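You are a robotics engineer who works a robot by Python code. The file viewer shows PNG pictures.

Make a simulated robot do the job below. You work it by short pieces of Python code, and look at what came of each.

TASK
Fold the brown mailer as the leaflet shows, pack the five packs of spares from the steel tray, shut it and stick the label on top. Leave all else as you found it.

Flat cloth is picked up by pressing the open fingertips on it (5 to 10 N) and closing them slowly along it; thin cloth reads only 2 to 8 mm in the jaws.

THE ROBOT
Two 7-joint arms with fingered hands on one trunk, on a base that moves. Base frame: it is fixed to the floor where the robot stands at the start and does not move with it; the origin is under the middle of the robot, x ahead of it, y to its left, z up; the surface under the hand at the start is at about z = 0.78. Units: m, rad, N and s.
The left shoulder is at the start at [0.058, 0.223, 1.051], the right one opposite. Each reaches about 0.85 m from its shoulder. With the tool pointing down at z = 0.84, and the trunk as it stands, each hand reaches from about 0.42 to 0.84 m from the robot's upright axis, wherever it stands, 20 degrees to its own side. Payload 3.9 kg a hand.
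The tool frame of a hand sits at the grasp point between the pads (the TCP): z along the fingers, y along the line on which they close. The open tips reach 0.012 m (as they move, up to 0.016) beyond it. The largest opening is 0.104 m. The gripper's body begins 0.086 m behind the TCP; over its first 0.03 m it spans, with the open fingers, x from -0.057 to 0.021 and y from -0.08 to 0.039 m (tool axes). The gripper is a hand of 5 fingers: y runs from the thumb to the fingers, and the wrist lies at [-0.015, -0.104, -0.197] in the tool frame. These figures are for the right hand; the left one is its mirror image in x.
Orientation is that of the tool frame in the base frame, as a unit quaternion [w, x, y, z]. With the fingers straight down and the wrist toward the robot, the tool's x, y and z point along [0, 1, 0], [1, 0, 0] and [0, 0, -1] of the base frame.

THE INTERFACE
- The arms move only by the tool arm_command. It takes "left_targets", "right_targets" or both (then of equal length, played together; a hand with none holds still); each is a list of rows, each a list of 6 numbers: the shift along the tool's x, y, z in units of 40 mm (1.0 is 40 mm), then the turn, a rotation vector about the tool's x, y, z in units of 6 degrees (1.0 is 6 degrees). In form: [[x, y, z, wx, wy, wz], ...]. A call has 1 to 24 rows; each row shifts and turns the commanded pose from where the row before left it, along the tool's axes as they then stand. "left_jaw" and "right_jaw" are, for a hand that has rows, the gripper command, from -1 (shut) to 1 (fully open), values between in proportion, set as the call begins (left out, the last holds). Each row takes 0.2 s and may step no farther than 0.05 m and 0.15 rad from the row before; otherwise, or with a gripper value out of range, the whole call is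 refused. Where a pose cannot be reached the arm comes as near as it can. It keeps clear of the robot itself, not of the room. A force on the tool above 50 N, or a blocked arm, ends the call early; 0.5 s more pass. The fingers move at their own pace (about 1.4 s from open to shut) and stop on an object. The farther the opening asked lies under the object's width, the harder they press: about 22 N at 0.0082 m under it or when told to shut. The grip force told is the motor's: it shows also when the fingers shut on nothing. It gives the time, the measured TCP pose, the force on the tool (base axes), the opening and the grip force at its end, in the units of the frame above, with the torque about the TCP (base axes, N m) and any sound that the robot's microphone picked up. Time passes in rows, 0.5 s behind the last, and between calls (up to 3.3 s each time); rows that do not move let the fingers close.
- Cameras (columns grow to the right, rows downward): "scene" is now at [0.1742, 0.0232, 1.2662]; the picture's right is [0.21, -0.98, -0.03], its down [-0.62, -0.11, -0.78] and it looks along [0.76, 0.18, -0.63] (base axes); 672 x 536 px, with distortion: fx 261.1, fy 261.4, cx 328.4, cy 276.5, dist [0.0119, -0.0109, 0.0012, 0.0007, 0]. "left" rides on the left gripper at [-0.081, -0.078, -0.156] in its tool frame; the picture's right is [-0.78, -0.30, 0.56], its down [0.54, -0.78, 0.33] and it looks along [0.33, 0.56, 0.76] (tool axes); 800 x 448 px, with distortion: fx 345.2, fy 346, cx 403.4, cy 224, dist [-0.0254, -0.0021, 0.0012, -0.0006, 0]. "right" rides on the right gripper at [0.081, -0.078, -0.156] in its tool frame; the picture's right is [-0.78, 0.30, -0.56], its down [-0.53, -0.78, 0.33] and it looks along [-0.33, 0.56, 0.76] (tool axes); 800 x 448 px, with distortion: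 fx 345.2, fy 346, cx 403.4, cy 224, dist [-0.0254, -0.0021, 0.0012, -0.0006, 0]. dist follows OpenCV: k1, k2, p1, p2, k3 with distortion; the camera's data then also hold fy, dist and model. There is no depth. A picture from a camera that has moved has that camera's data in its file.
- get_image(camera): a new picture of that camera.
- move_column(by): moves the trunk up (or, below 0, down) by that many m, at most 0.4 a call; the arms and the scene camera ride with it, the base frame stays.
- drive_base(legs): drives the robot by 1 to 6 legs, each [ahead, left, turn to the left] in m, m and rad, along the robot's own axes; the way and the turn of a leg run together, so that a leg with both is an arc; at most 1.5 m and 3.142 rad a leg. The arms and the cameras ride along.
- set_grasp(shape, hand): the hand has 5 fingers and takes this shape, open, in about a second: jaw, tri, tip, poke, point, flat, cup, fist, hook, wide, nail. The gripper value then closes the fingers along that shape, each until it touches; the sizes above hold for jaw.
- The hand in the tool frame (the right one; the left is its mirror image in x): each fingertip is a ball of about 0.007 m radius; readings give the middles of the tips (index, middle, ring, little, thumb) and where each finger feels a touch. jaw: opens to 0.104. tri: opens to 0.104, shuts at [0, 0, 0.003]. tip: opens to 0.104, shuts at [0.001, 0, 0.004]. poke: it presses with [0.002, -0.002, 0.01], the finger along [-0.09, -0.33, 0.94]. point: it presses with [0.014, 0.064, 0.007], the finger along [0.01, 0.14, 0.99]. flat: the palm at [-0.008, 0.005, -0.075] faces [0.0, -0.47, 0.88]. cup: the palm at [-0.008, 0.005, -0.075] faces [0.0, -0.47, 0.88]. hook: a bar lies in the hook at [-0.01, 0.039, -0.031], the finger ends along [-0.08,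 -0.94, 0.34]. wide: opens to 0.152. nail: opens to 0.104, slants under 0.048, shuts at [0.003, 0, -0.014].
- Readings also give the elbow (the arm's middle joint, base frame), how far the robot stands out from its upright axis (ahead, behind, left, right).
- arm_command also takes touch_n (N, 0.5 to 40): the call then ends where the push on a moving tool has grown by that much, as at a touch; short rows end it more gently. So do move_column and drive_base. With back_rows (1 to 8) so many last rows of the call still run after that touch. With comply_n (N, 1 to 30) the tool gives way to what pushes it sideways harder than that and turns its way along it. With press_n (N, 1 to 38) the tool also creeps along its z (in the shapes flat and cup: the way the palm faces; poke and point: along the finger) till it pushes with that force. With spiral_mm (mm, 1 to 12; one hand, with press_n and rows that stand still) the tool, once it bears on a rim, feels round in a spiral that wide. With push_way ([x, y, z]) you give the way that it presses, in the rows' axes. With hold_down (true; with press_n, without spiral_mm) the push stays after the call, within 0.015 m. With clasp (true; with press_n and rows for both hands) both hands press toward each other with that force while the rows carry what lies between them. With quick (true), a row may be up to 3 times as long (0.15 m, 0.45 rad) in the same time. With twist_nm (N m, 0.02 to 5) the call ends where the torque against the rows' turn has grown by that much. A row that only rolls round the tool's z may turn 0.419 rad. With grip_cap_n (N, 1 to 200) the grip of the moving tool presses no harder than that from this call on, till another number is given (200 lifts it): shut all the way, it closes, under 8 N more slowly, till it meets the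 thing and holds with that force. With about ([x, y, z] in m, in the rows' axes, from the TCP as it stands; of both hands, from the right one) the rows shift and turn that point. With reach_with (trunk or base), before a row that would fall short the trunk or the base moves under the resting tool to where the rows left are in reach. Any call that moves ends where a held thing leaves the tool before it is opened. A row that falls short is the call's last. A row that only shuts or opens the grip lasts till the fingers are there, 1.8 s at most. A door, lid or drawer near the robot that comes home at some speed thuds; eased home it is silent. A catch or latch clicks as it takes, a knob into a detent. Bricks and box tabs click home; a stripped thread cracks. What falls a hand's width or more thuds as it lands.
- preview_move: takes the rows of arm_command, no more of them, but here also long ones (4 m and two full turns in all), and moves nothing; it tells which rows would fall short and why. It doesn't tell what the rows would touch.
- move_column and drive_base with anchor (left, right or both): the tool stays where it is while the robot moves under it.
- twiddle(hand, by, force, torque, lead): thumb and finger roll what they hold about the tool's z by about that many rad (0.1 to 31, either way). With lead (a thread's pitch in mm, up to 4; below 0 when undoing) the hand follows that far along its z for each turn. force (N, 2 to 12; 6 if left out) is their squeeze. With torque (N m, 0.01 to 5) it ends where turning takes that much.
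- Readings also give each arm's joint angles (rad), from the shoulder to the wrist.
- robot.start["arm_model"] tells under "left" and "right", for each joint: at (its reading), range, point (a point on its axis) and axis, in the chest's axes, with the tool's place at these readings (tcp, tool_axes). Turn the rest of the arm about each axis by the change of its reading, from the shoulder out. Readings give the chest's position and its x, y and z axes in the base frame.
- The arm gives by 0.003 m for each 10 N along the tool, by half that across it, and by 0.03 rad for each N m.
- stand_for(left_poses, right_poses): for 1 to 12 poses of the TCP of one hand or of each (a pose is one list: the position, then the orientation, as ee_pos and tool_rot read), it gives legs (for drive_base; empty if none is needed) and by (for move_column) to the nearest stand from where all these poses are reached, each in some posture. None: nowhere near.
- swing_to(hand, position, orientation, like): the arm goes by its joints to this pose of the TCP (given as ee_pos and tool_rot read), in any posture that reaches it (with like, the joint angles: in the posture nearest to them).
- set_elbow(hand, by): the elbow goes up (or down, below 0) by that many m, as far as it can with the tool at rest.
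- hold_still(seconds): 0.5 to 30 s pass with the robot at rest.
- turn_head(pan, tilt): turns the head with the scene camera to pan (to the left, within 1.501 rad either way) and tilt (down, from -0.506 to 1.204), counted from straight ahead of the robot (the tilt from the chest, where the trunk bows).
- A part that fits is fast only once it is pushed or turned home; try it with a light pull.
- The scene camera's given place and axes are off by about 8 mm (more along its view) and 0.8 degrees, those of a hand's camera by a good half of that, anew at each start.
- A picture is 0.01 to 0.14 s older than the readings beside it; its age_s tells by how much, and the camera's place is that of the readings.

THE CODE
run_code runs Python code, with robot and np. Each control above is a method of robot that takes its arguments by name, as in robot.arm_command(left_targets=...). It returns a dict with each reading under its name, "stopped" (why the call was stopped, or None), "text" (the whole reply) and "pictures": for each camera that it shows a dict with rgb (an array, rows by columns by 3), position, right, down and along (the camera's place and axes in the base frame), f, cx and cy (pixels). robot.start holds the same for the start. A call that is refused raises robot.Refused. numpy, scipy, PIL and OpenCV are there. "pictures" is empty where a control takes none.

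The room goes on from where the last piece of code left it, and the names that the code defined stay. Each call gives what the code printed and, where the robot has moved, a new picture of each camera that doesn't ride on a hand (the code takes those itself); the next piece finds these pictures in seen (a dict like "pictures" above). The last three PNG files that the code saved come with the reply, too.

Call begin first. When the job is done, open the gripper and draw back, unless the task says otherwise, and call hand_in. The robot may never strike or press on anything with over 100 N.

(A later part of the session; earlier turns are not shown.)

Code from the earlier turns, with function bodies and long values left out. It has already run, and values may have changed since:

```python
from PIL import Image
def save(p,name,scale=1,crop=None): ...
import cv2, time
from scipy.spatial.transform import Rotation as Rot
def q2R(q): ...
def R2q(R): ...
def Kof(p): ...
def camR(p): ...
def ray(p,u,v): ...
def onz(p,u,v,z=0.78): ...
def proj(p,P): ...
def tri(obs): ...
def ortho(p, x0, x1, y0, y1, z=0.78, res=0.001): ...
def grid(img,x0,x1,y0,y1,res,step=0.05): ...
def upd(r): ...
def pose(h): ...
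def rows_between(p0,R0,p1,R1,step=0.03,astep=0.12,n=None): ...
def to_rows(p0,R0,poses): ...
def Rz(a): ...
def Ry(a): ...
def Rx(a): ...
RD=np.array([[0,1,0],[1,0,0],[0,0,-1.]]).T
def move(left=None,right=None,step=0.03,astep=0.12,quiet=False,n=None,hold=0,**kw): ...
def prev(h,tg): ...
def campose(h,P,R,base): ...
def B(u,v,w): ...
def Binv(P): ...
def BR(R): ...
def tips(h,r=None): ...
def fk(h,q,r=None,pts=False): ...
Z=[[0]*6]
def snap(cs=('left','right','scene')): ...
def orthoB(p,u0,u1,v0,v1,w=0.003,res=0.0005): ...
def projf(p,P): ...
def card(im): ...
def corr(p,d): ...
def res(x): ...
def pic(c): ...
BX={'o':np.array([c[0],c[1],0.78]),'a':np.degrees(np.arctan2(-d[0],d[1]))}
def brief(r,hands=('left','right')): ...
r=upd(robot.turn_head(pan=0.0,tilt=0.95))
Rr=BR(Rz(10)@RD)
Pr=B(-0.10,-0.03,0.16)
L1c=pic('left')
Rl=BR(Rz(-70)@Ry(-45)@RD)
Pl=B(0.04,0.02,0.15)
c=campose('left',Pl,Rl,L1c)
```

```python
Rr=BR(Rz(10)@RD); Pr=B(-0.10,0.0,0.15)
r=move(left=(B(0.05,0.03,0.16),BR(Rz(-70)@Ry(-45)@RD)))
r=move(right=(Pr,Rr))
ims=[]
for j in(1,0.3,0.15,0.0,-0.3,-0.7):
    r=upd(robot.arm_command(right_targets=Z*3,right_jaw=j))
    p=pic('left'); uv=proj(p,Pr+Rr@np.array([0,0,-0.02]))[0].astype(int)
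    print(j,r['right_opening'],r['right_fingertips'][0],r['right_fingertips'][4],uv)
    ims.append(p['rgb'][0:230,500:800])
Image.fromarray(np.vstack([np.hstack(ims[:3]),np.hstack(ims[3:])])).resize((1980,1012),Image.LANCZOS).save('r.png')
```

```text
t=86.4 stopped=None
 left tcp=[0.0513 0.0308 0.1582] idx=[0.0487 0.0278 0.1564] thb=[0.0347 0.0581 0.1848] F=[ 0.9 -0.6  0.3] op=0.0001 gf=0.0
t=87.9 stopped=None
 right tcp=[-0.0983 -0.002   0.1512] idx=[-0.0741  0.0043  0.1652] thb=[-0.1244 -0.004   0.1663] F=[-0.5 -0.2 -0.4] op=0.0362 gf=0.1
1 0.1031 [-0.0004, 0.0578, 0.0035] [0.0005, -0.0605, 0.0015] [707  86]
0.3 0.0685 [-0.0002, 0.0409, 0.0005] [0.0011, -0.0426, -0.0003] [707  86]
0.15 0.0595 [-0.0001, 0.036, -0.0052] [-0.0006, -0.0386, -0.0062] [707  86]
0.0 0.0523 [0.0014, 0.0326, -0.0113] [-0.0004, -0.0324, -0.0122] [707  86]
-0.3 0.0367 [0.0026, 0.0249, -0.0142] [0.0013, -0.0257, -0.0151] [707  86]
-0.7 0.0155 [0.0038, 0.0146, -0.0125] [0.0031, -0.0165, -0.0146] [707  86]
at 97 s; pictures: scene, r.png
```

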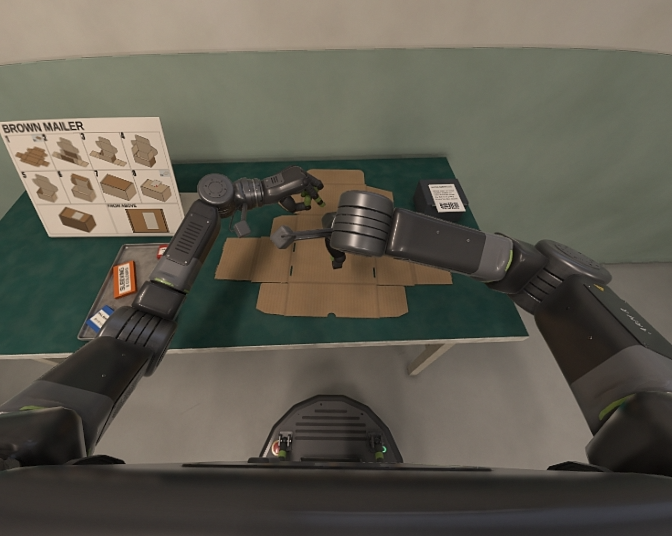

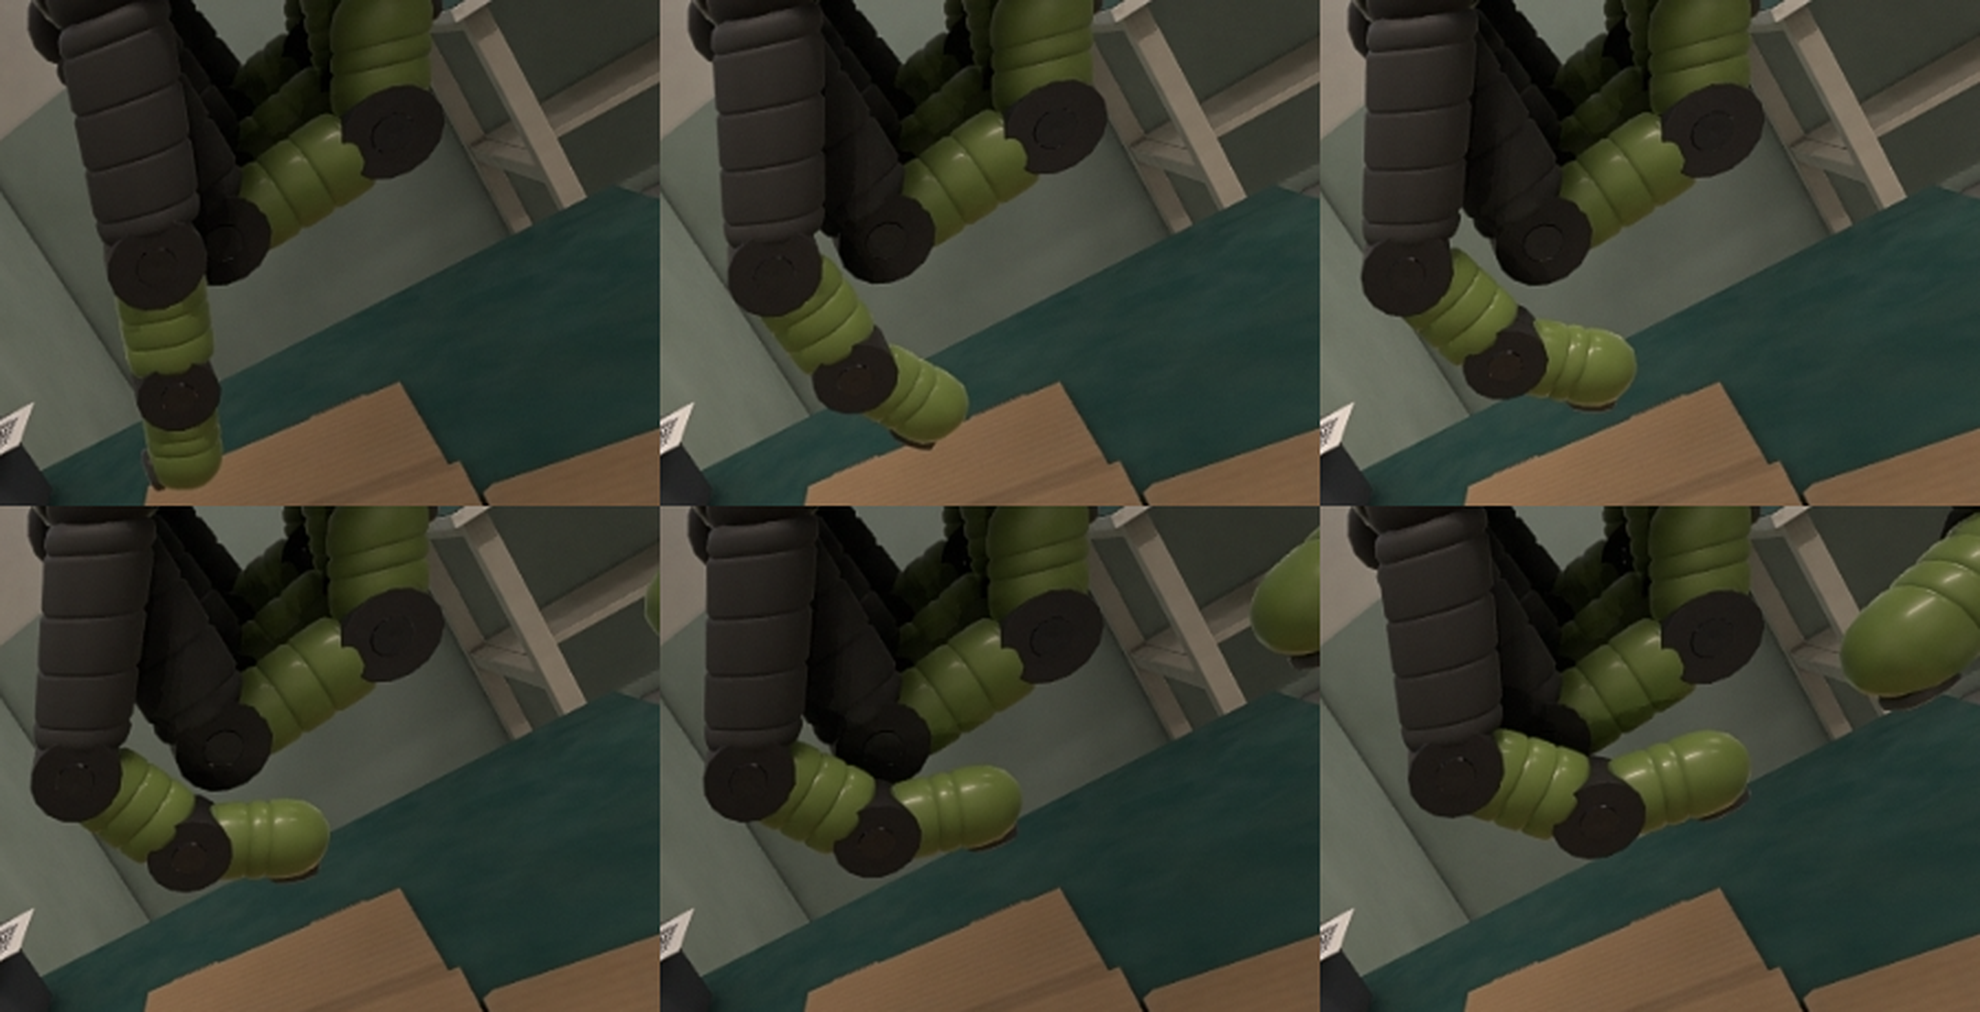

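```python
r=move(left=[(B(0.05,0.09,0.16),None),(B(0.0,0.08,0.13),BR(Rz(-80)@Ry(-50)@RD))])
def virt(p,center,R,size=0.12,n=600):
    # orthographic-like rectified view on the plane through center with axes R[:,0] (right), R[:,1] (down)
    a=np.linspace(-size/2,size/2,n); U,V=np.meshgrid(a,a)
    P=center+U.reshape(-1,1)*R[0]+V.reshape(-1,1)*R[1]
    uv,ok=projf(p,P); uv[~ok]=-10
    return cv2.remap(p['rgb'],uv[:,0].reshape(U.shape).astype('f4'),uv[:,1].reshape(U.shape).astype('f4'),cv2.INTER_CUBIC)
ims=[]
for j in(0.3,0.15,0.05,-0.1,-0.3,-0.7):
    r=upd(robot.arm_command(right_targets=Z*3,right_jaw=j))
    p=pic('left'); P,R=pose('right')
    im=virt(p,P+R@np.array([0,0,-0.03]),(-R[:,1],R[:,2]),0.14,650); cv2.putText(im,str(j),(10,30),0,1,(255,255,0),2)
    ims.append(im)
Image.fromarray(np.vstack([np.hstack(ims[:3]),np.hstack(ims[3:])])).save('r.png')
print(Binv(p['position']))
```

```text
t=98.6 stopped=None
 left tcp=[-0.0003  0.0795  0.1325] idx=[-0.0034  0.0768  0.1308] thb=[-0.0125  0.1112  0.1563] F=[-1.3 -0.3 -0.4] op=0.0001 gf=0.1
[-0.11146556  0.23358065  0.17301754]
at 107 s; pictures: scene, r.png
```

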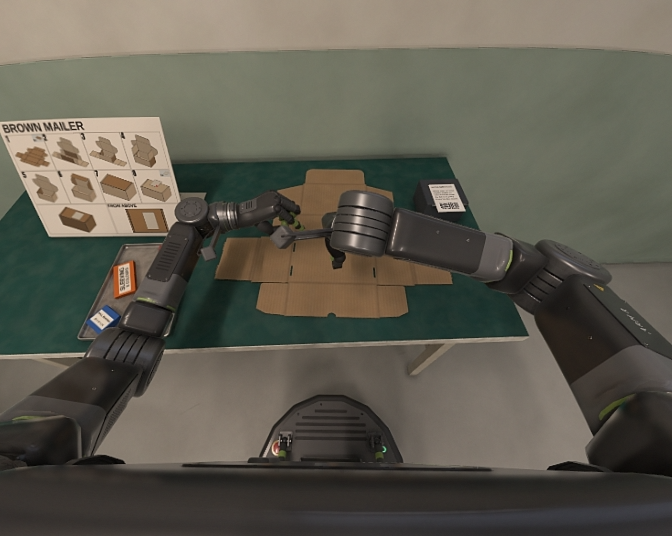

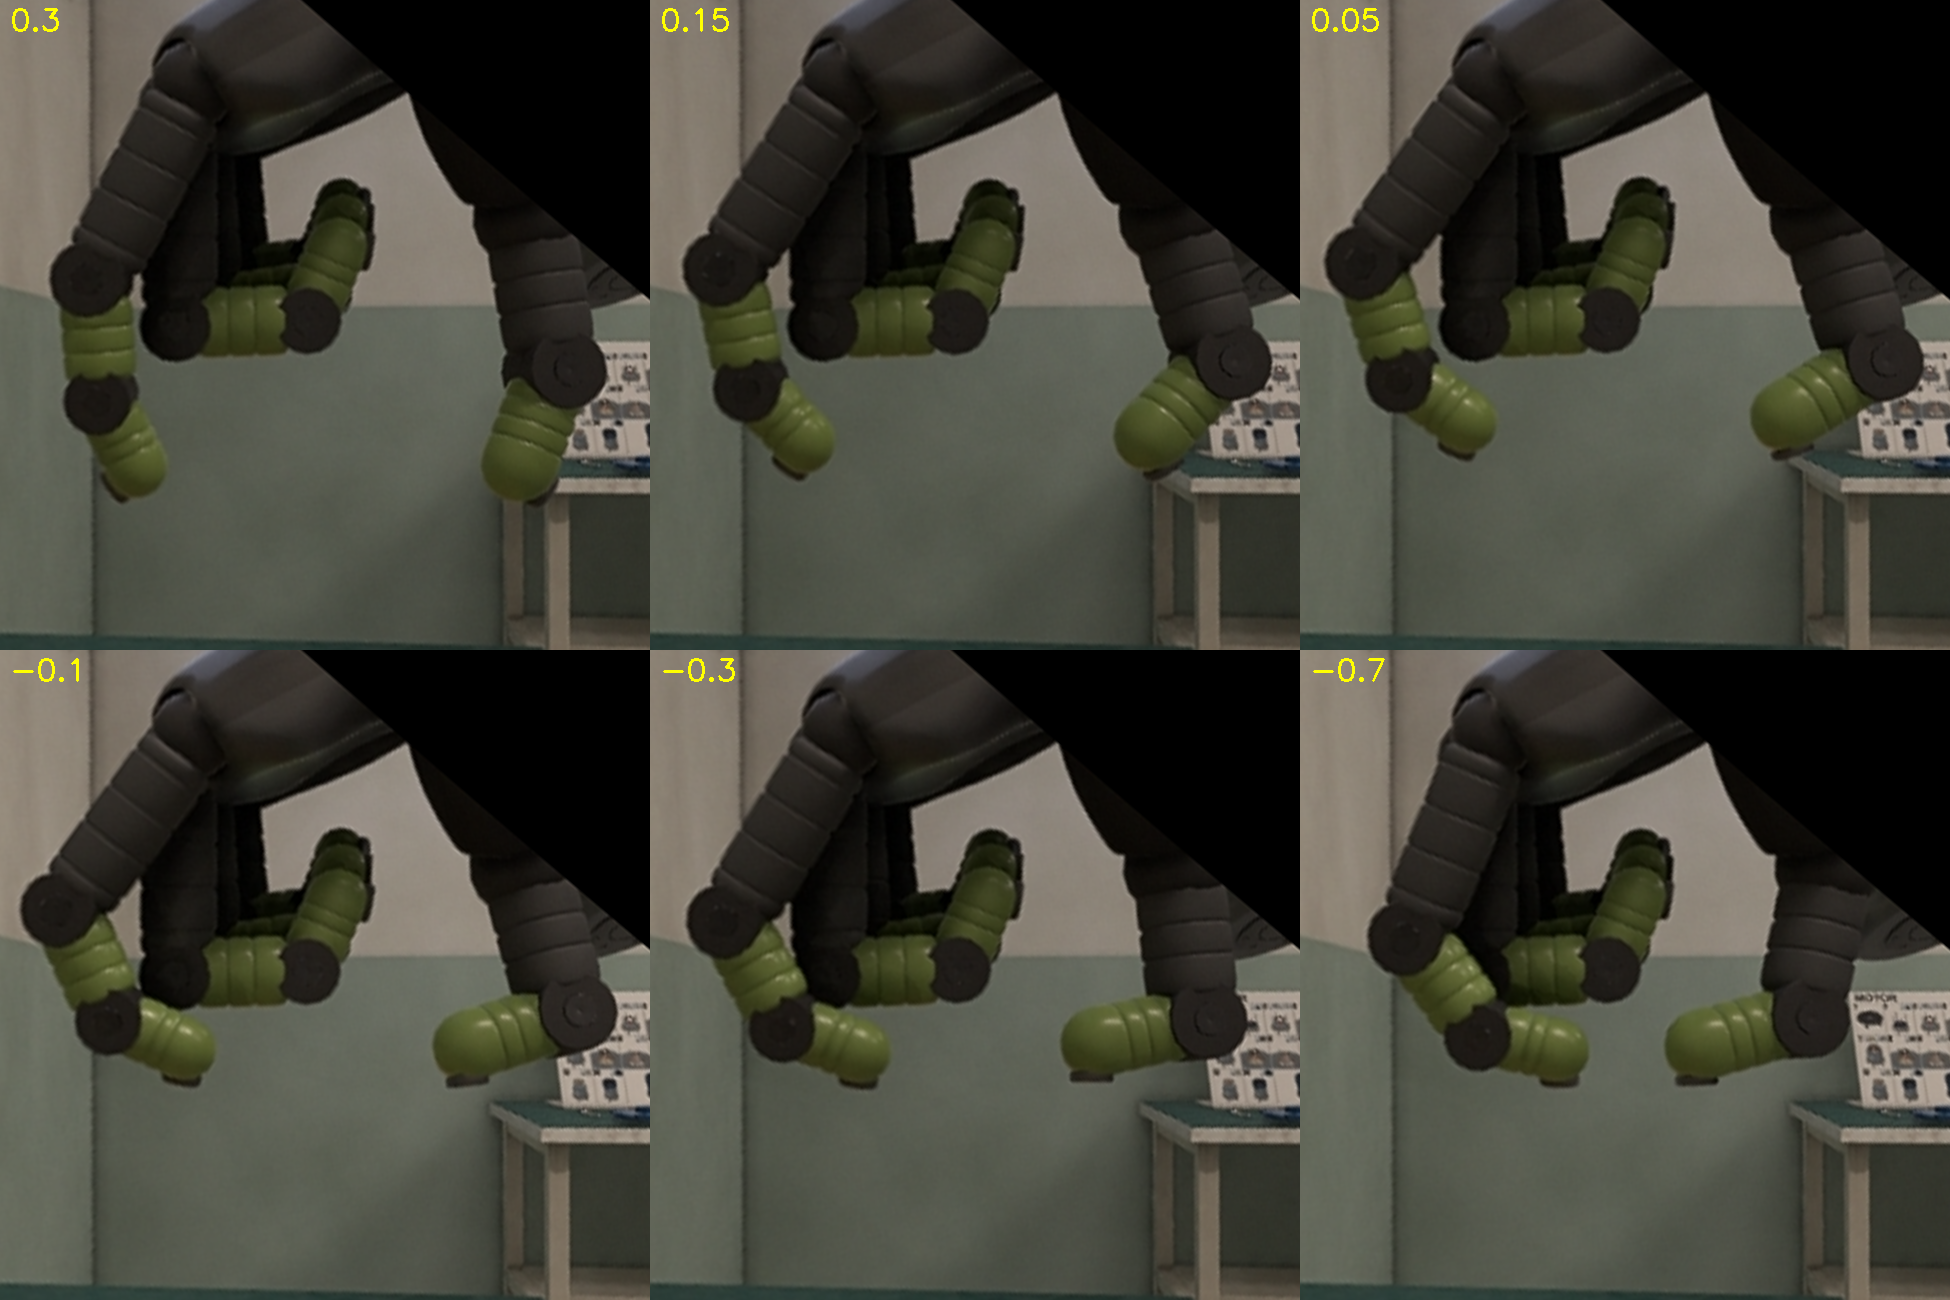

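```python
def at(pt,target,R): return (np.array(target)-R@np.array(pt),R)
r=move(right=(B(-0.15,-0.08,0.13),BR(Rz(10)@RD)),right_jaw=0.0)
r=move(left=[(B(0.04,0.07,0.10),BR(Rz(-100)@RD)),(B(0.04,0.06,0.022),None)])
r=move(left=(B(0.04,0.06,0.0),None),step=0.003,touch_n=2.0)
r=upd(robot.arm_command(left_targets=Z*5,press_n=7,hold_down=True)); brief(r,('left',))
THB=np.array([0,-0.0324,-0.0122])
Rn=BR(Rz(10)@Ry(-8)@RD)
r=move(right=at(THB,B(-0.190,-0.05,0.025),Rn))
r=move(right=at(THB,B(-0.190,-0.05,0.0),Rn),step=0.003,touch_n=2.0)
s=snap(('left','right')); Image.fromarray(np.vstack([s['left']['rgb'],s['right']['rgb']])).resize((1200,1344),Image.LANCZOS).save('v.png')
```

```text
t=108.4 stopped=None
 right tcp=[-0.1529 -0.0782  0.1314] idx=[-0.1202 -0.0723  0.1428] thb=[-0.1865 -0.0832  0.1429] F=[ 0.8 -0.7  1. ] op=0.0513 gf=0.1
t=111.0 stopped=None
 left tcp=[0.0395 0.0581 0.0226] idx=[0.036  0.0586 0.0199] thb=[0.034  0.0619 0.0635] F=[-0.2  0.1  0.2] op=0.0001 gf=0.2
t=112.3 stopped=stopped in row 4 (left hand): the force on the tool changed by as much as was asked; the commanded pose now lies on the row's line, as far along as the tool got
 left tcp=[0.0407 0.0592 0.0134] idx=[0.0388 0.0599 0.0102] thb=[0.0352 0.063  0.0543] F=[0.  0.  0.8] op=0.0001 gf=0.0
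  stopped in row 4 (left hand): the force on the tool changed by as much as was asked; the commanded pose now lies on the row's line, as far along as the tool got
t=113.7 stopped=None
 left tcp=[0.0402 0.0591 0.0138] idx=[0.038  0.0596 0.0111] thb=[0.0347 0.0632 0.0547] F=[-1.8 -0.7  6.5] op=0.0001 gf=0.1
  left_still pressing with: 7
  left_touch: [[-0.0053, 0.0036, 0.0107], None, None, None, None]
t=114.9 stopped=None
 right tcp=[-0.1572 -0.0427  0.0158] idx=[-0.1263 -0.037   0.0315] thb=[-0.192  -0.0478  0.0227] F=[0.3 1.  0.4] op=0.0513 gf=0.0
  left_still pressing with: 7
  left_touch: [[-0.0045, 0.0043, 0.0114], None, None, None, None]
t=116.9 stopped=stopped in row 8 (right hand): the force on the tool changed by as much as was asked; the commanded pose now lies on the row's line, as far along as the tool got
 right tcp=[-0.1558 -0.0447  0.0012] idx=[-0.1248 -0.0391  0.0169] thb=[-0.1901 -0.0507  0.008 ] F=[-0.2  0.7  1.9] op=0.0519 gf=0.1
  left_still pressing with: 7
  left_touch: [[-0.0053, 0.004, 0.0109], None, None, None, None]
  right_touch: [None, None, None, None, [-0.0023, -0.0279, -0.0034]]
  stopped in row 8 (right hand): the force on the tool changed by as much as was asked; the commanded pose now lies on the row's line, as far along as the tool got
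at 117 s; pictures: scene, v.png
```

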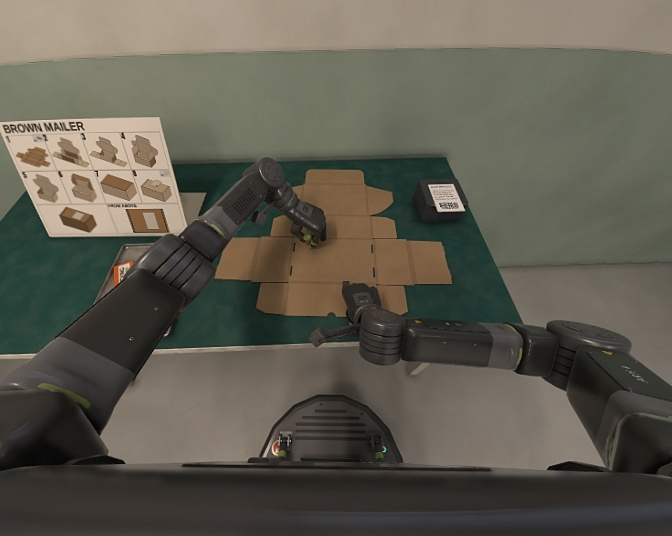

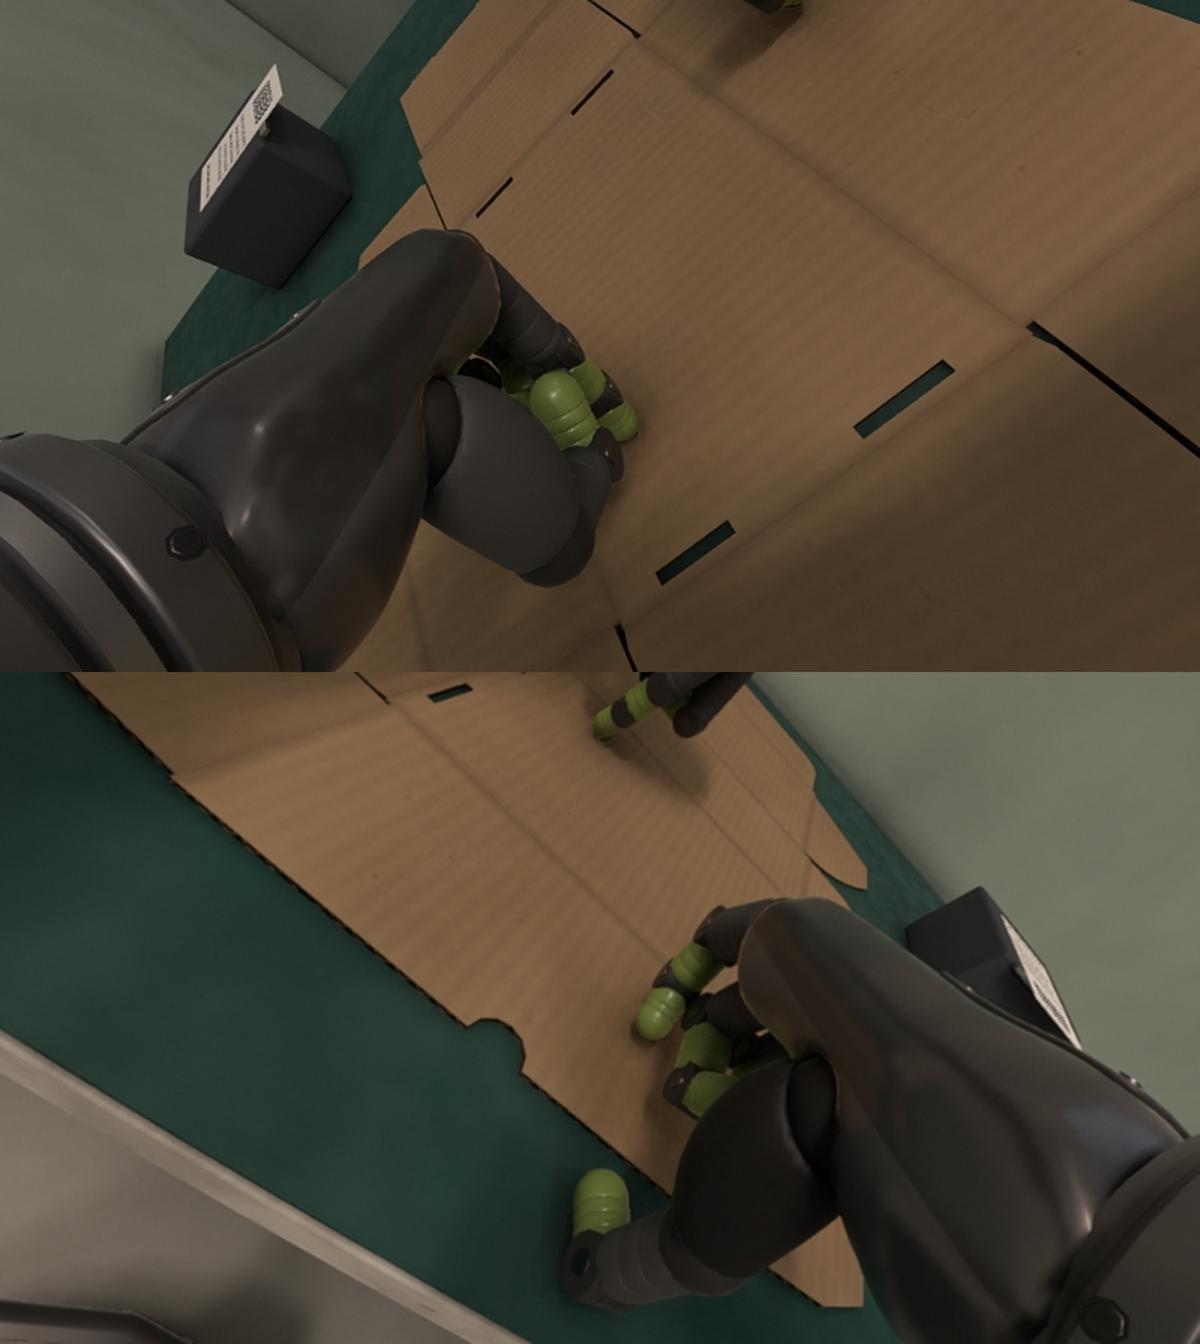

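```python
def step(h,d,n=1,hold=2,quiet=False,rot=None,**kw):
    """relative step in box axes, from the commanded pose"""
    P,R=pose(h); dw=Rz(BX['a'])@np.array(d,float)
    R1=R if rot is None else Rz(BX['a'])@rot@Rz(-BX['a'])@R
    rows=to_rows(P,R,rows_between(P,R,P+dw,R1,n=n))+Z*hold
    r=upd(robot.arm_command(**{h+'_targets':rows},**kw))
    if not quiet: line(r,h)
    return r
def line(r,h):
    T=tips(h,r); Ri=Rz(-BX['a'])
    o='left' if h=='right' else 'right'
    ex={k:r[k] for k in r if k not in robot.start and k not in('text','pictures') and 'allow a turn' not in k and 'mean force' not in k and not k.startswith(o) and not k.startswith('stopped in')}
    print(h[0],'tcp',Binv(r[h+'_ee_pos']).round(4),'idx',Binv(T[0]).round(4),'thb',Binv(T[4]).round(4),'F',(Ri@np.array(r.get(h+'_mean force',r[h+'_contact_force']))).round(1),'STOP' if r['stopped'] else '',ex)
ims=[]
for i in range(6):
    r=step('right',(0.008 if i==0 else 0.002,0,0),n=2,hold=3)
    ims.append(pic('right')['rgb'][270:420,340:490])
    if (Rz(-BX['a'])@np.array(r['right_mean force']))[0]<-4: break
Image.fromarray(np.hstack(ims)).resize((300*len(ims),300),Image.LANCZOS).save('v.png')
```

```text
r tcp [-0.1479 -0.0435 -0.0005] idx [-0.117  -0.0379  0.0152] thb [-0.1823 -0.0495  0.0063] F [-1.6  0.2  3.4]  {'right_touch': [None, None, None, None, [-0.0034, -0.0304, -0.0035]]}
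r tcp [-0.1468 -0.0443  0.0004] idx [-0.1159 -0.0387  0.0161] thb [-0.1812 -0.0503  0.0072] F [-1.5 -0.1  3.1]  {'right_touch': [None, None, None, None, [-0.0034, -0.0295, -0.004]]}
r tcp [-1.437e-01 -4.460e-02  1.000e-04] idx [-0.1128 -0.0389  0.0158] thb [-0.179  -0.0482  0.0074] F [-0.7 -0.3  2.7]  {'right_touch': [None, None, None, None, [-0.0012, -0.0289, -0.0041]]}
r tcp [-0.1434 -0.0443  0.0014] idx [-0.1124 -0.0386  0.0169] thb [-0.1788 -0.048   0.0089] F [-1.9 -0.7  4.8]  {'right_touch': [None, None, None, None, [-0.0005, -0.0297, -0.003]]}
r tcp [-0.1413 -0.0436  0.0008] idx [-0.1104 -0.038   0.0164] thb [-0.1767 -0.0473  0.0082] F [-2.2  0.7  4.3]  {'right_touch': [None, None, None, None, [-0.0004, -0.0294, -0.004]]}
r tcp [-0.141  -0.0438  0.001 ] idx [-0.11   -0.0381  0.0165] thb [-0.1763 -0.0474  0.0085] F [-4.1 -0.2  3.7]  {'right_touch': [None, None, None, None, [-0.0011, -0.0306, -0.0027]]}
at 125 s; pictures: scene, v.png
```

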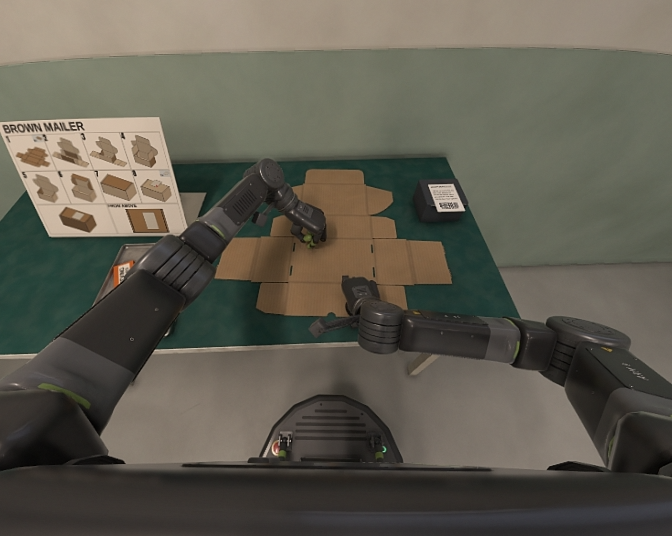

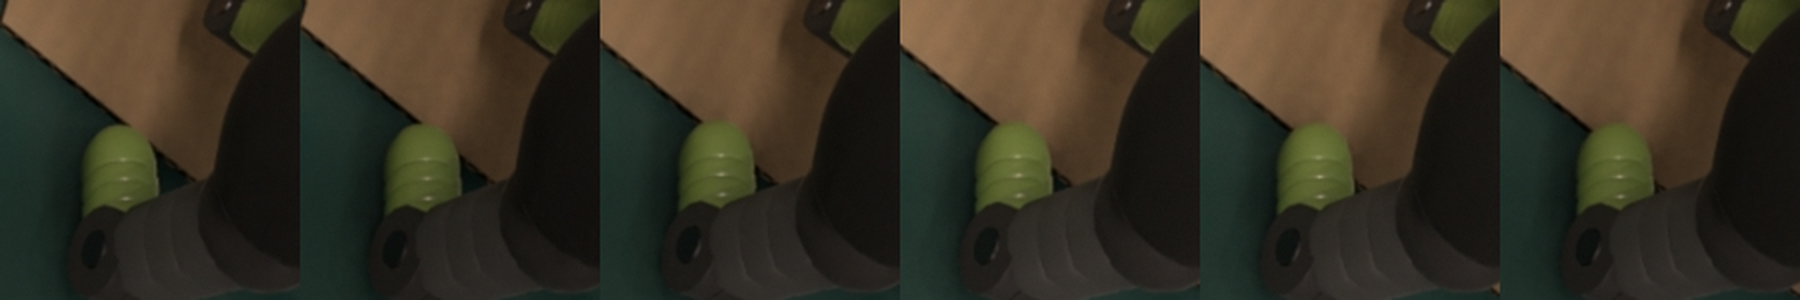

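```python
ims=[];Rw=0.096
a0=0
for a in(3,6,10,15):
    d=(Rw*(np.cos(np.radians(a0))-np.cos(np.radians(a)))+(0.0005 if a0==0 else 0),0,Rw*(np.sin(np.radians(a))-np.sin(np.radians(a0)))); a0=a
    r=step('right',d,n=3,hold=3)
    ims.append(pic('right')['rgb'][0:448,0:560])
Image.fromarray(np.vstack([np.hstack(ims[:2]),np.hstack(ims[2:])])).save('v.png')
```

```text
r tcp [-0.1392 -0.046   0.0038] idx [-0.1082 -0.0404  0.0195] thb [-0.1746 -0.05    0.0115] F [-2.7 -0.3 -0.5]  {'right_touch': [None, None, None, None, [-0.0012, -0.0295, -0.0039]]}
r tcp [-0.1374 -0.045   0.0096] idx [-0.1065 -0.0394  0.0253] thb [-0.1726 -0.051   0.0164] F [ 0.2  0.2 -0.3]  {}
r tcp [-0.136  -0.0465  0.016 ] idx [-0.1051 -0.0409  0.0317] thb [-0.1711 -0.0525  0.0228] F [ 0.2  0.2 -0. ]  {}
r tcp [-0.1356 -0.0454  0.024 ] idx [-0.1047 -0.0397  0.0397] thb [-0.1708 -0.0514  0.0308] F [-0.   0.1  0. ]  {}
at 131 s; pictures: scene, v.png
```

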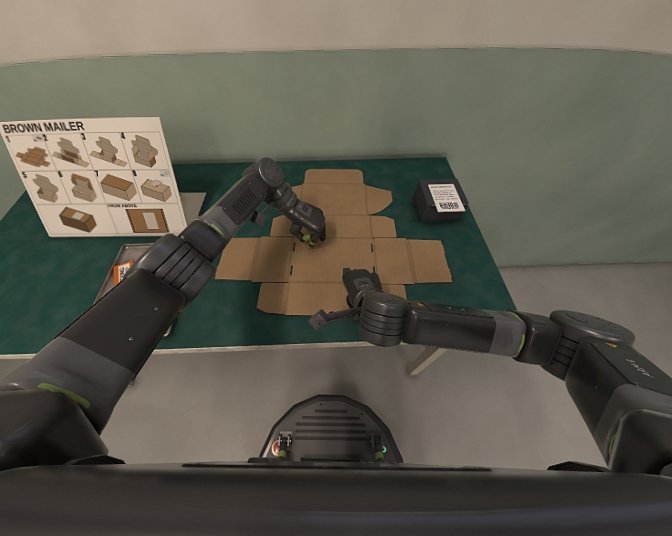

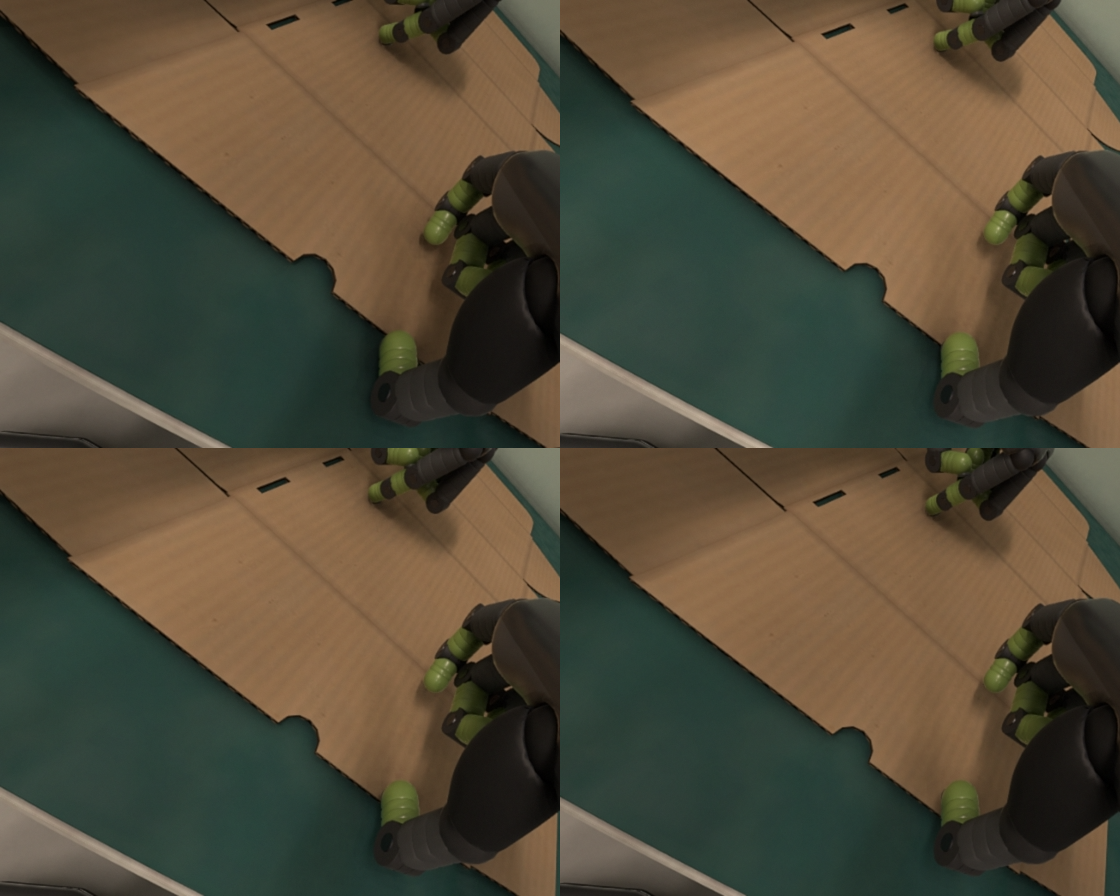

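```python
HU,HV=0.0755,0.1175
def mir(pl): return [(u,-v) for u,v in pl]
PAN={}
# name: (parent, hinge point(u,v), outward dir(u,v), polygon)
PAN['base']=(None,None,None,[(HU,HV),(HU,-HV),(-HU,-HV),(-HU,HV)])
PAN['front']=('base',(-HU,0),(-1,0),[(-HU,.115),(-.1715,.115),(-.1715,.01),(-.161,0),(-.1715,-.01),(-.1715,-.115),(-HU,-.115)])
PAN['back']=('base',(HU,0),(1,0),[(HU,.115),(.170,.115),(.170,-.115),(HU,-.115)])
PAN['lid']=('back',(.170,0),(1,0),[(.170,.107),(.320,.107),(.320,-.107),(.170,-.107)])
PAN['tuck']=('lid',(.320,0),(1,0),[(.320,.102),(.385,.102),(.397,.096),(.402,.083),(.402,-.083),(.397,-.096),(.385,-.102),(.320,-.102)])
for s,n in((1,'L'),(-1,'R')):
    m=(lambda p:p) if s==1 else mir
    PAN['ef'+n]=('front',(0,s*.114),(0,s),m([(-.079,.114),(-.079,.183),(-.083,.187),(-.153,.187),(-.167,.162),(-.169,.114)]))
    PAN['eb'+n]=('back',(0,s*.114),(0,s),m([(.079,.114),(.079,.183),(.083,.187),(.153,.187),(.166,.162),(.169,.114)]))
    PAN['d'+n]=('lid',(0,s*.107),(0,s),m([(.173,.107),(.180,.133),(.200,.160),(.237,.192),(.284,.192),(.313,.107)]))
    PAN['o'+n]=('base',(0,s*HV),(0,s),m([(.0775,HV),(.0775,.213),(-.0775,.213),(-.0775,HV)]))
    PAN['s'+n]=('o'+n,(0,s*.213),(0,s),m([(.074,.213),(.074,.221),(-.074,.221),(-.074,.213)]))
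    PAN['i'+n]=('s'+n,(0,s*.221),(0,s),m([(.074,.221),(.071,.3125),(.054,.3125),(.054,.3155),(.027,.3155),(.027,.3125),(-.027,.3125),(-.027,.3155),(-.054,.3155),(-.054,.3125),(-.071,.3125),(-.074,.221)]))
ANG={k:0.0 for k in PAN}
WM=0.002
def panT(k,A=None):
    A=A or ANG
    par,hp,od,_=PAN[k]
    if par is None: return np.eye(3),np.zeros(3)
    Rp,tp=panT(par,A); ax=np.cross([od[0],od[1],0],[0,0,1.]); R=Rot.from_rotvec(ax*np.radians(A[k])).as_matrix(); h=np.array([hp[0],hp[1],WM])
    return Rp@R, Rp@(h-R@h)+tp
def onpan(k,u,v,off=0.0,A=None):
    R,t=panT(k,A); return R@np.array([u,v,WM+off])+t   # box coords; off>0 is the inner (upper) side
SLOTS=[(su*0.0405,sv*0.1118) for sv in(1,-1) for su in(1,-1)]
def overlay(p,scale=2,A=None,only=None,crop=None):
    im=cv2.resize(p['rgb'],None,fx=scale,fy=scale,interpolation=cv2.INTER_CUBIC)
    def poly(P,col):
        P=np.array(P); Q=np.vstack([np.linspace(P[i],P[(i+1)%len(P)],8) for i in range(len(P))])
        uv,ok=projf(p,BX['o']+Q@Rz(BX['a']).T); uv=(uv+0.5)*scale-0.5
        for i in range(len(Q)-1):
            if ok[i] and ok[i+1]: cv2.line(im,tuple((uv[i]*8).astype(int)),tuple((uv[i+1]*8).astype(int)),col,1,cv2.LINE_AA,3)
    for k in PAN:
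        if only and k not in only: continue
        poly([onpan(k,u,v,0,A) for u,v in PAN[k][3]],(0,255,255))
    for u,v in SLOTS: poly([(u+a*.016,v+b_*.0023,.003) for a,b_ in((1,1),(1,-1),(-1,-1),(-1,1))],(255,255,0))
    if crop: im=im[crop[1]*scale:crop[3]*scale,crop[0]*scale:crop[2]*scale]
    return im
def findslots(ps,rad=0.012,apply=True):
    A=[];Bp=[]
    for p in ps:
        for u,v in SLOTS:
            res_=0.0005; box=(u-0.022-rad,u+0.022+rad,v-0.006-rad,v+0.006+rad)
            o=orthoB(p,*box,w=0.0025,res=res_)
            if (o.sum(2)==0).mean()>0.25: continue
            g=o[...,0].astype('f4')
            T=np.ones((89,25),'f4'); T[12:77,8:17]=0; T=cv2.GaussianBlur(T,(0,0),2.5 if p['cam']=='scene' else 1)
            m=cv2.matchTemplate(g,T,cv2.TM_CCOEFF_NORMED); _,mx,_,loc=cv2.minMaxLoc(m)
            if mx>0.65:
                A.append((u,v)); Bp.append((box[1]-(loc[1]+44)*res_,box[3]-(loc[0]+12)*res_)); print(p['cam'],(u,v),np.round(Bp[-1],4),round(mx,2))
    A=np.array(A);Bp=np.array(Bp)
    if len(set(map(tuple,A)))<2: print('too few'); return
    a0,b0=A.mean(0),Bp.mean(0); H=(A-a0).T@(Bp-b0); th=np.degrees(np.arctan2(H[0,1]-H[1,0],H[0,0]+H[1,1]))
    t=b0-Rz(th)[:2,:2]@a0; print('shift',t.round(4),'turn',round(th,2),'res',np.abs(A@Rz(th)[:2,:2].T+t-Bp).max().round(4))
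    if apply: BX['o']=B(t[0],t[1],0); BX['a']+=th
s=snap(); findslots(s.values())
def show(s,name='v.png',ov=True,A=None,only=None,sc=(150,60,520,360)):
    ims=[]
    for c,p in s.items():
        if c=='scene':
            im=overlay(p,4,A,only if ov else ['none'],sc) if ov else cv2.resize(p['rgb'][sc[1]:sc[3],sc[0]:sc[2]],None,fx=4,fy=4,interpolation=cv2.INTER_CUBIC)
            Image.fromarray(im).save('s_'+name)
        else: ims.append(overlay(p,2,A,only) if ov else cv2.resize(p['rgb'],None,fx=2,fy=2,interpolation=cv2.INTER_CUBIC))
    if ims:
        im=Image.fromarray(np.vstack(ims))
        if len(ims)==2: im=im.resize((1280,1434),Image.LANCZOS)
        im.save(name)
show(s)
```

```text
left (0.0405, 0.1118) [0.0425 0.1118] 0.96
left (-0.0405, 0.1118) [-0.0395  0.1113] 0.95
left (0.0405, -0.1118) [ 0.0435 -0.1128] 0.97
left (-0.0405, -0.1118) [-0.038  -0.1128] 0.96
right (0.0405, 0.1118) [0.0395 0.1138] 0.94
right (-0.0405, 0.1118) [-0.041   0.1128] 0.96
scene (0.0405, 0.1118) [0.044  0.1123] 0.92
scene (-0.0405, 0.1118) [-0.038   0.1118] 0.96
scene (0.0405, -0.1118) [ 0.044  -0.1113] 0.96
shift [0.0021 0.0001] turn 0.44 res 0.0023
at 131 s; pictures: s_v.png, v.png
```

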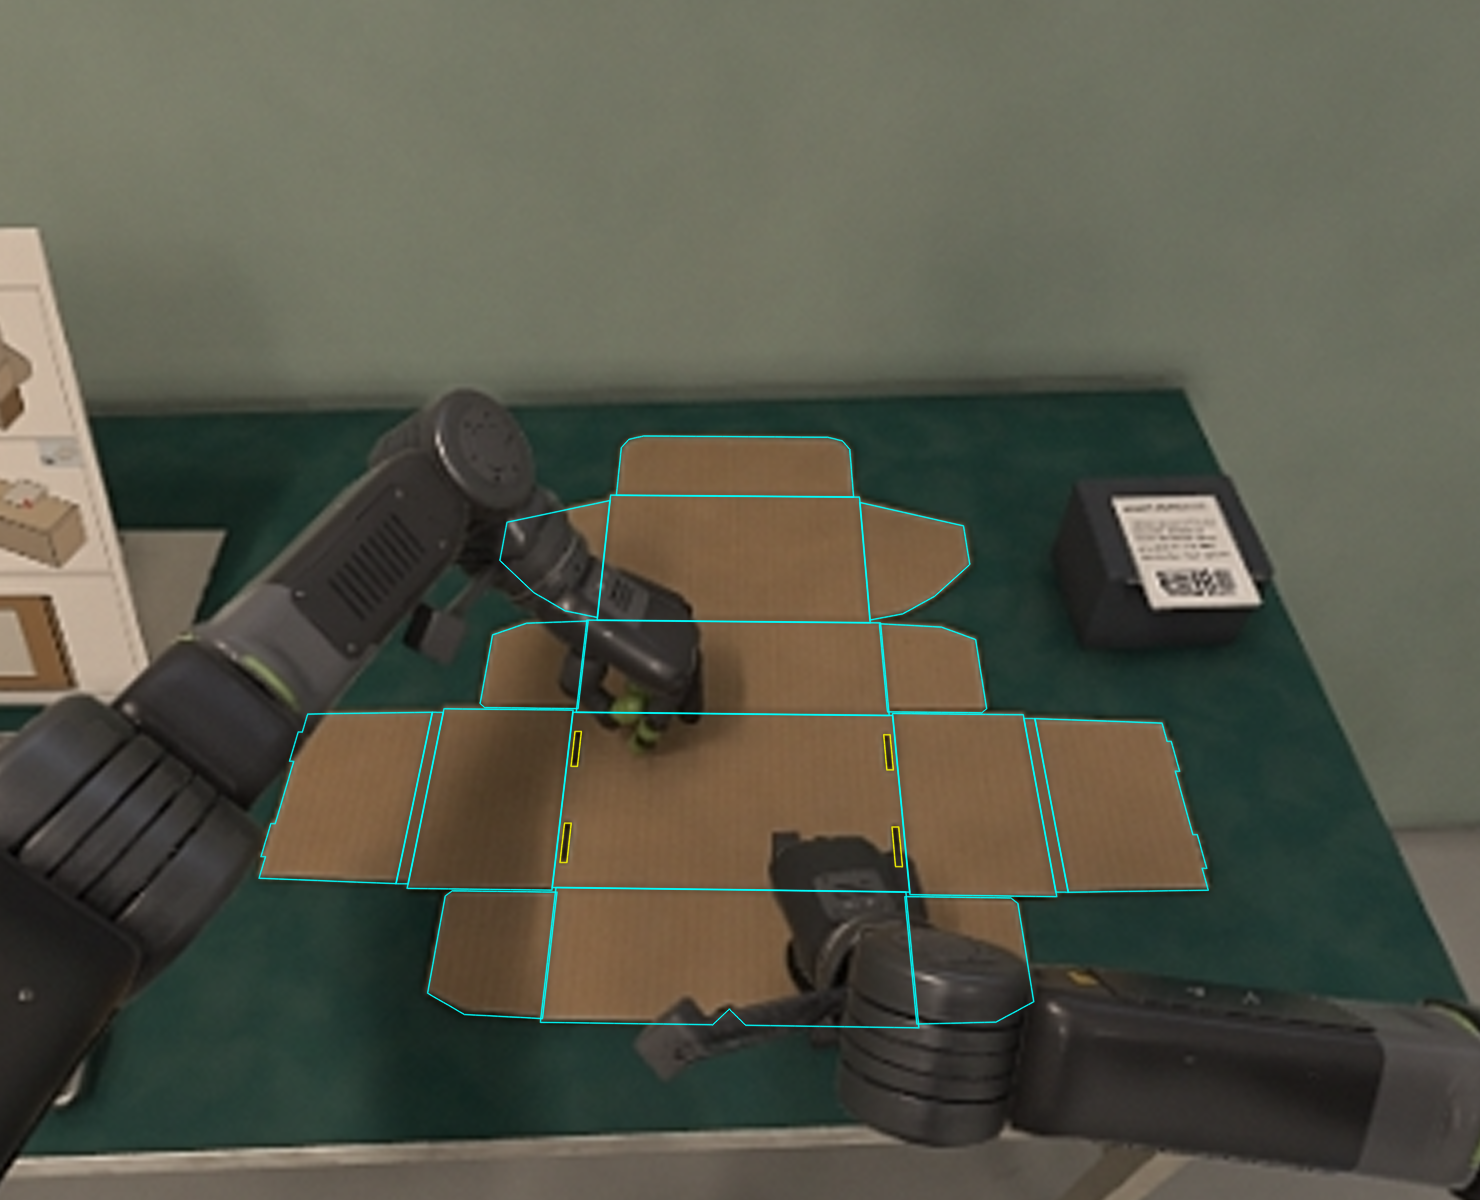

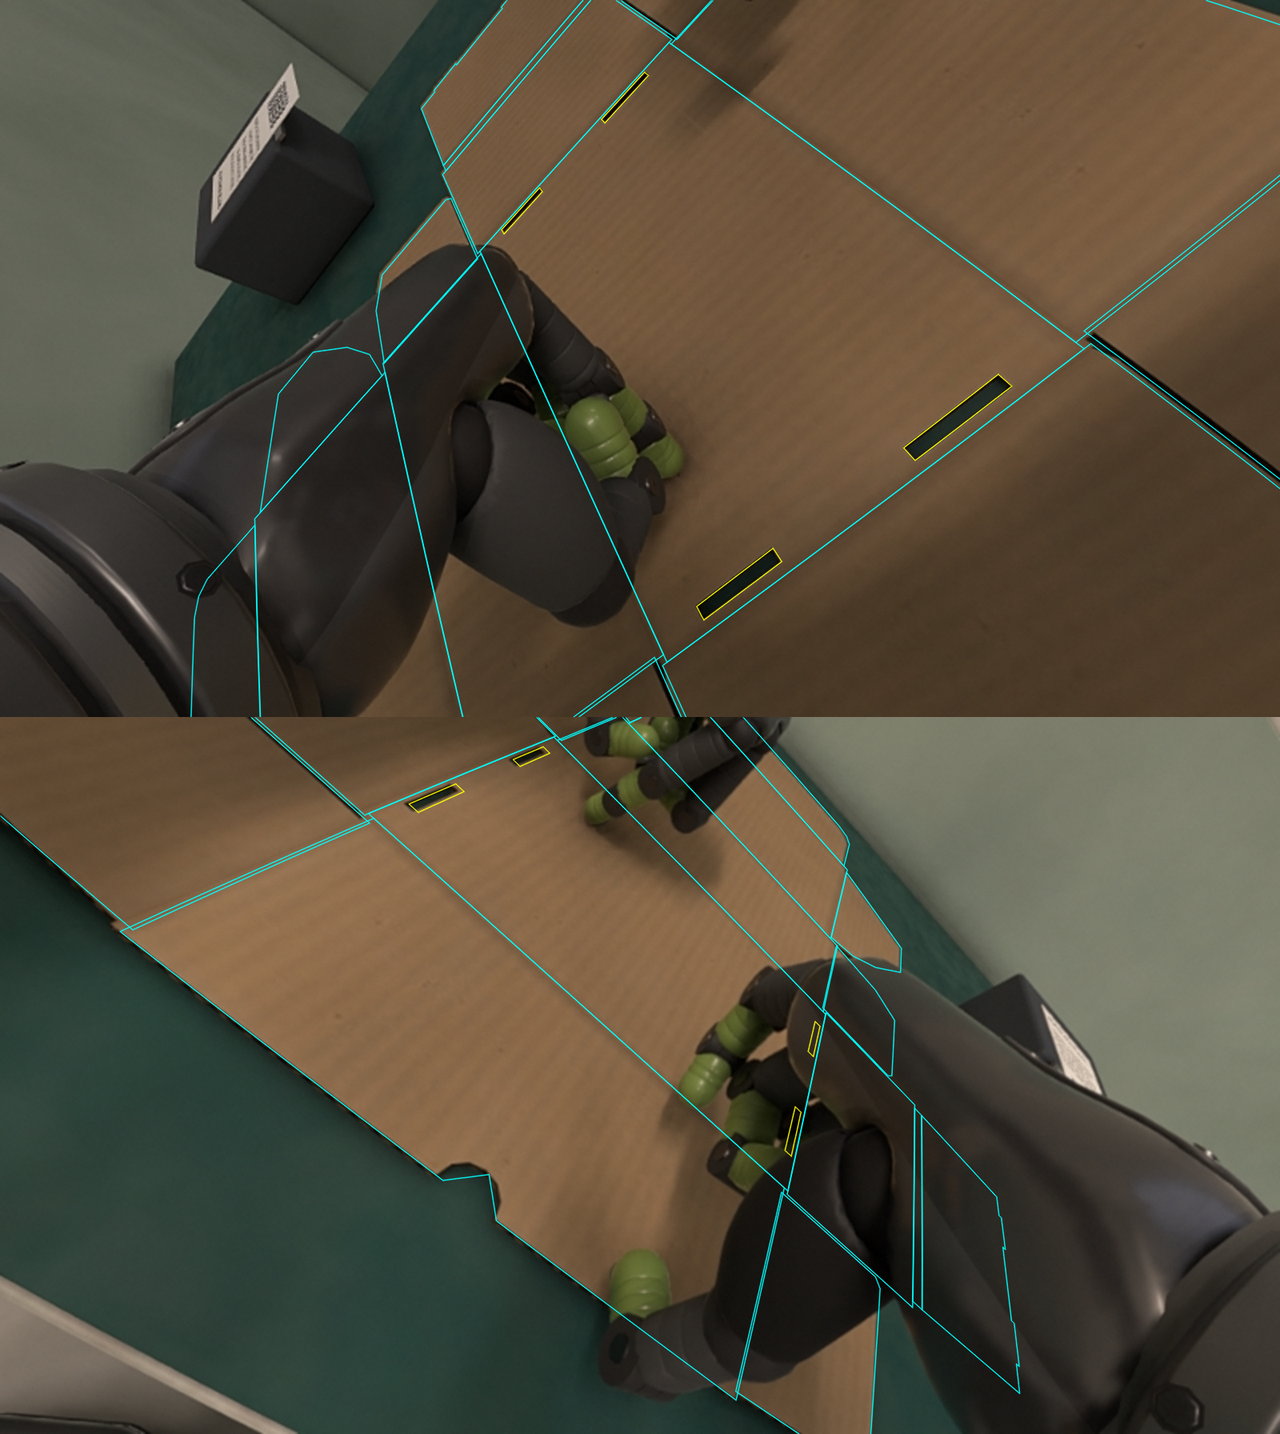

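```python
def holdat(h,u,v,R,f=12,lift=0.03,pt=(0,0,0.0105)):
    r=move(**{h:at(pt,B(u,v,0.012),R)},quiet=True)
    r=move(**{h:at(pt,B(u,v,-0.01),R)},step=0.003,touch_n=2.0,quiet=True)
    r=upd(robot.arm_command(**{h+'_targets':Z*5},press_n=f,hold_down=True)); line(r,h); return r
r=step('left',(0,0,0.02),hold=0)
holdat('left',0.04,-0.01,BR(Rz(-100)@RD))
Rn=BR(Rz(5)@Ry(-8)@RD)
r=move(right=at(THB,B(-0.186,-0.028,0.018),Rn),quiet=True)
r=move(right=at(THB,B(-0.186,-0.028,0.0),Rn),step=0.003,touch_n=1.5,quiet=True); line(r,'right')
def way(h,d): return [float(x) for x in pose(h)[1].T@Rz(BX['a'])@np.array(d,float)]
r=step('right',(0.007,0,0),n=3,hold=0)
r=step('right',(0,0,0),n=1,hold=7,press_n=5,push_way=way('right',(1,0,0)))
```

```text
l tcp [0.0384 0.0632 0.0286] idx [0.0357 0.0603 0.0246] thb [0.0332 0.0665 0.0693] F [-0.8 -0.4  1.4]  {}
l tcp [ 0.0403 -0.0109  0.0125] idx [ 0.0379 -0.0095  0.011 ] thb [ 0.0355 -0.0071  0.0532] F [-3.3 -1.1  9.9]  {'left_still pressing with': 12, 'left_touch': [[-0.0055, 0.0038, 0.0091], None, None, None, None]}
r tcp [-0.1511 -0.0248  0.0003] idx [-0.1198 -0.0218  0.016 ] thb [-0.1866 -0.0279  0.0071] F [ 0.4 -0.1  1. ] STOP {}
r tcp [-0.1443 -0.0259  0.002 ] idx [-0.113  -0.0228  0.0177] thb [-0.1798 -0.0289  0.0089] F [ 0.5  0.1 -0.4]  {}
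r tcp [-0.14   -0.0259  0.0018] idx [-0.1086 -0.0229  0.0174] thb [-0.1753 -0.0288  0.0099] F [-3.2 -0.7  1.4]  {'right_touch': [None, None, None, None, [-0.0024, -0.0304, -0.0037]]}
at 143 s; pictures: scene
```

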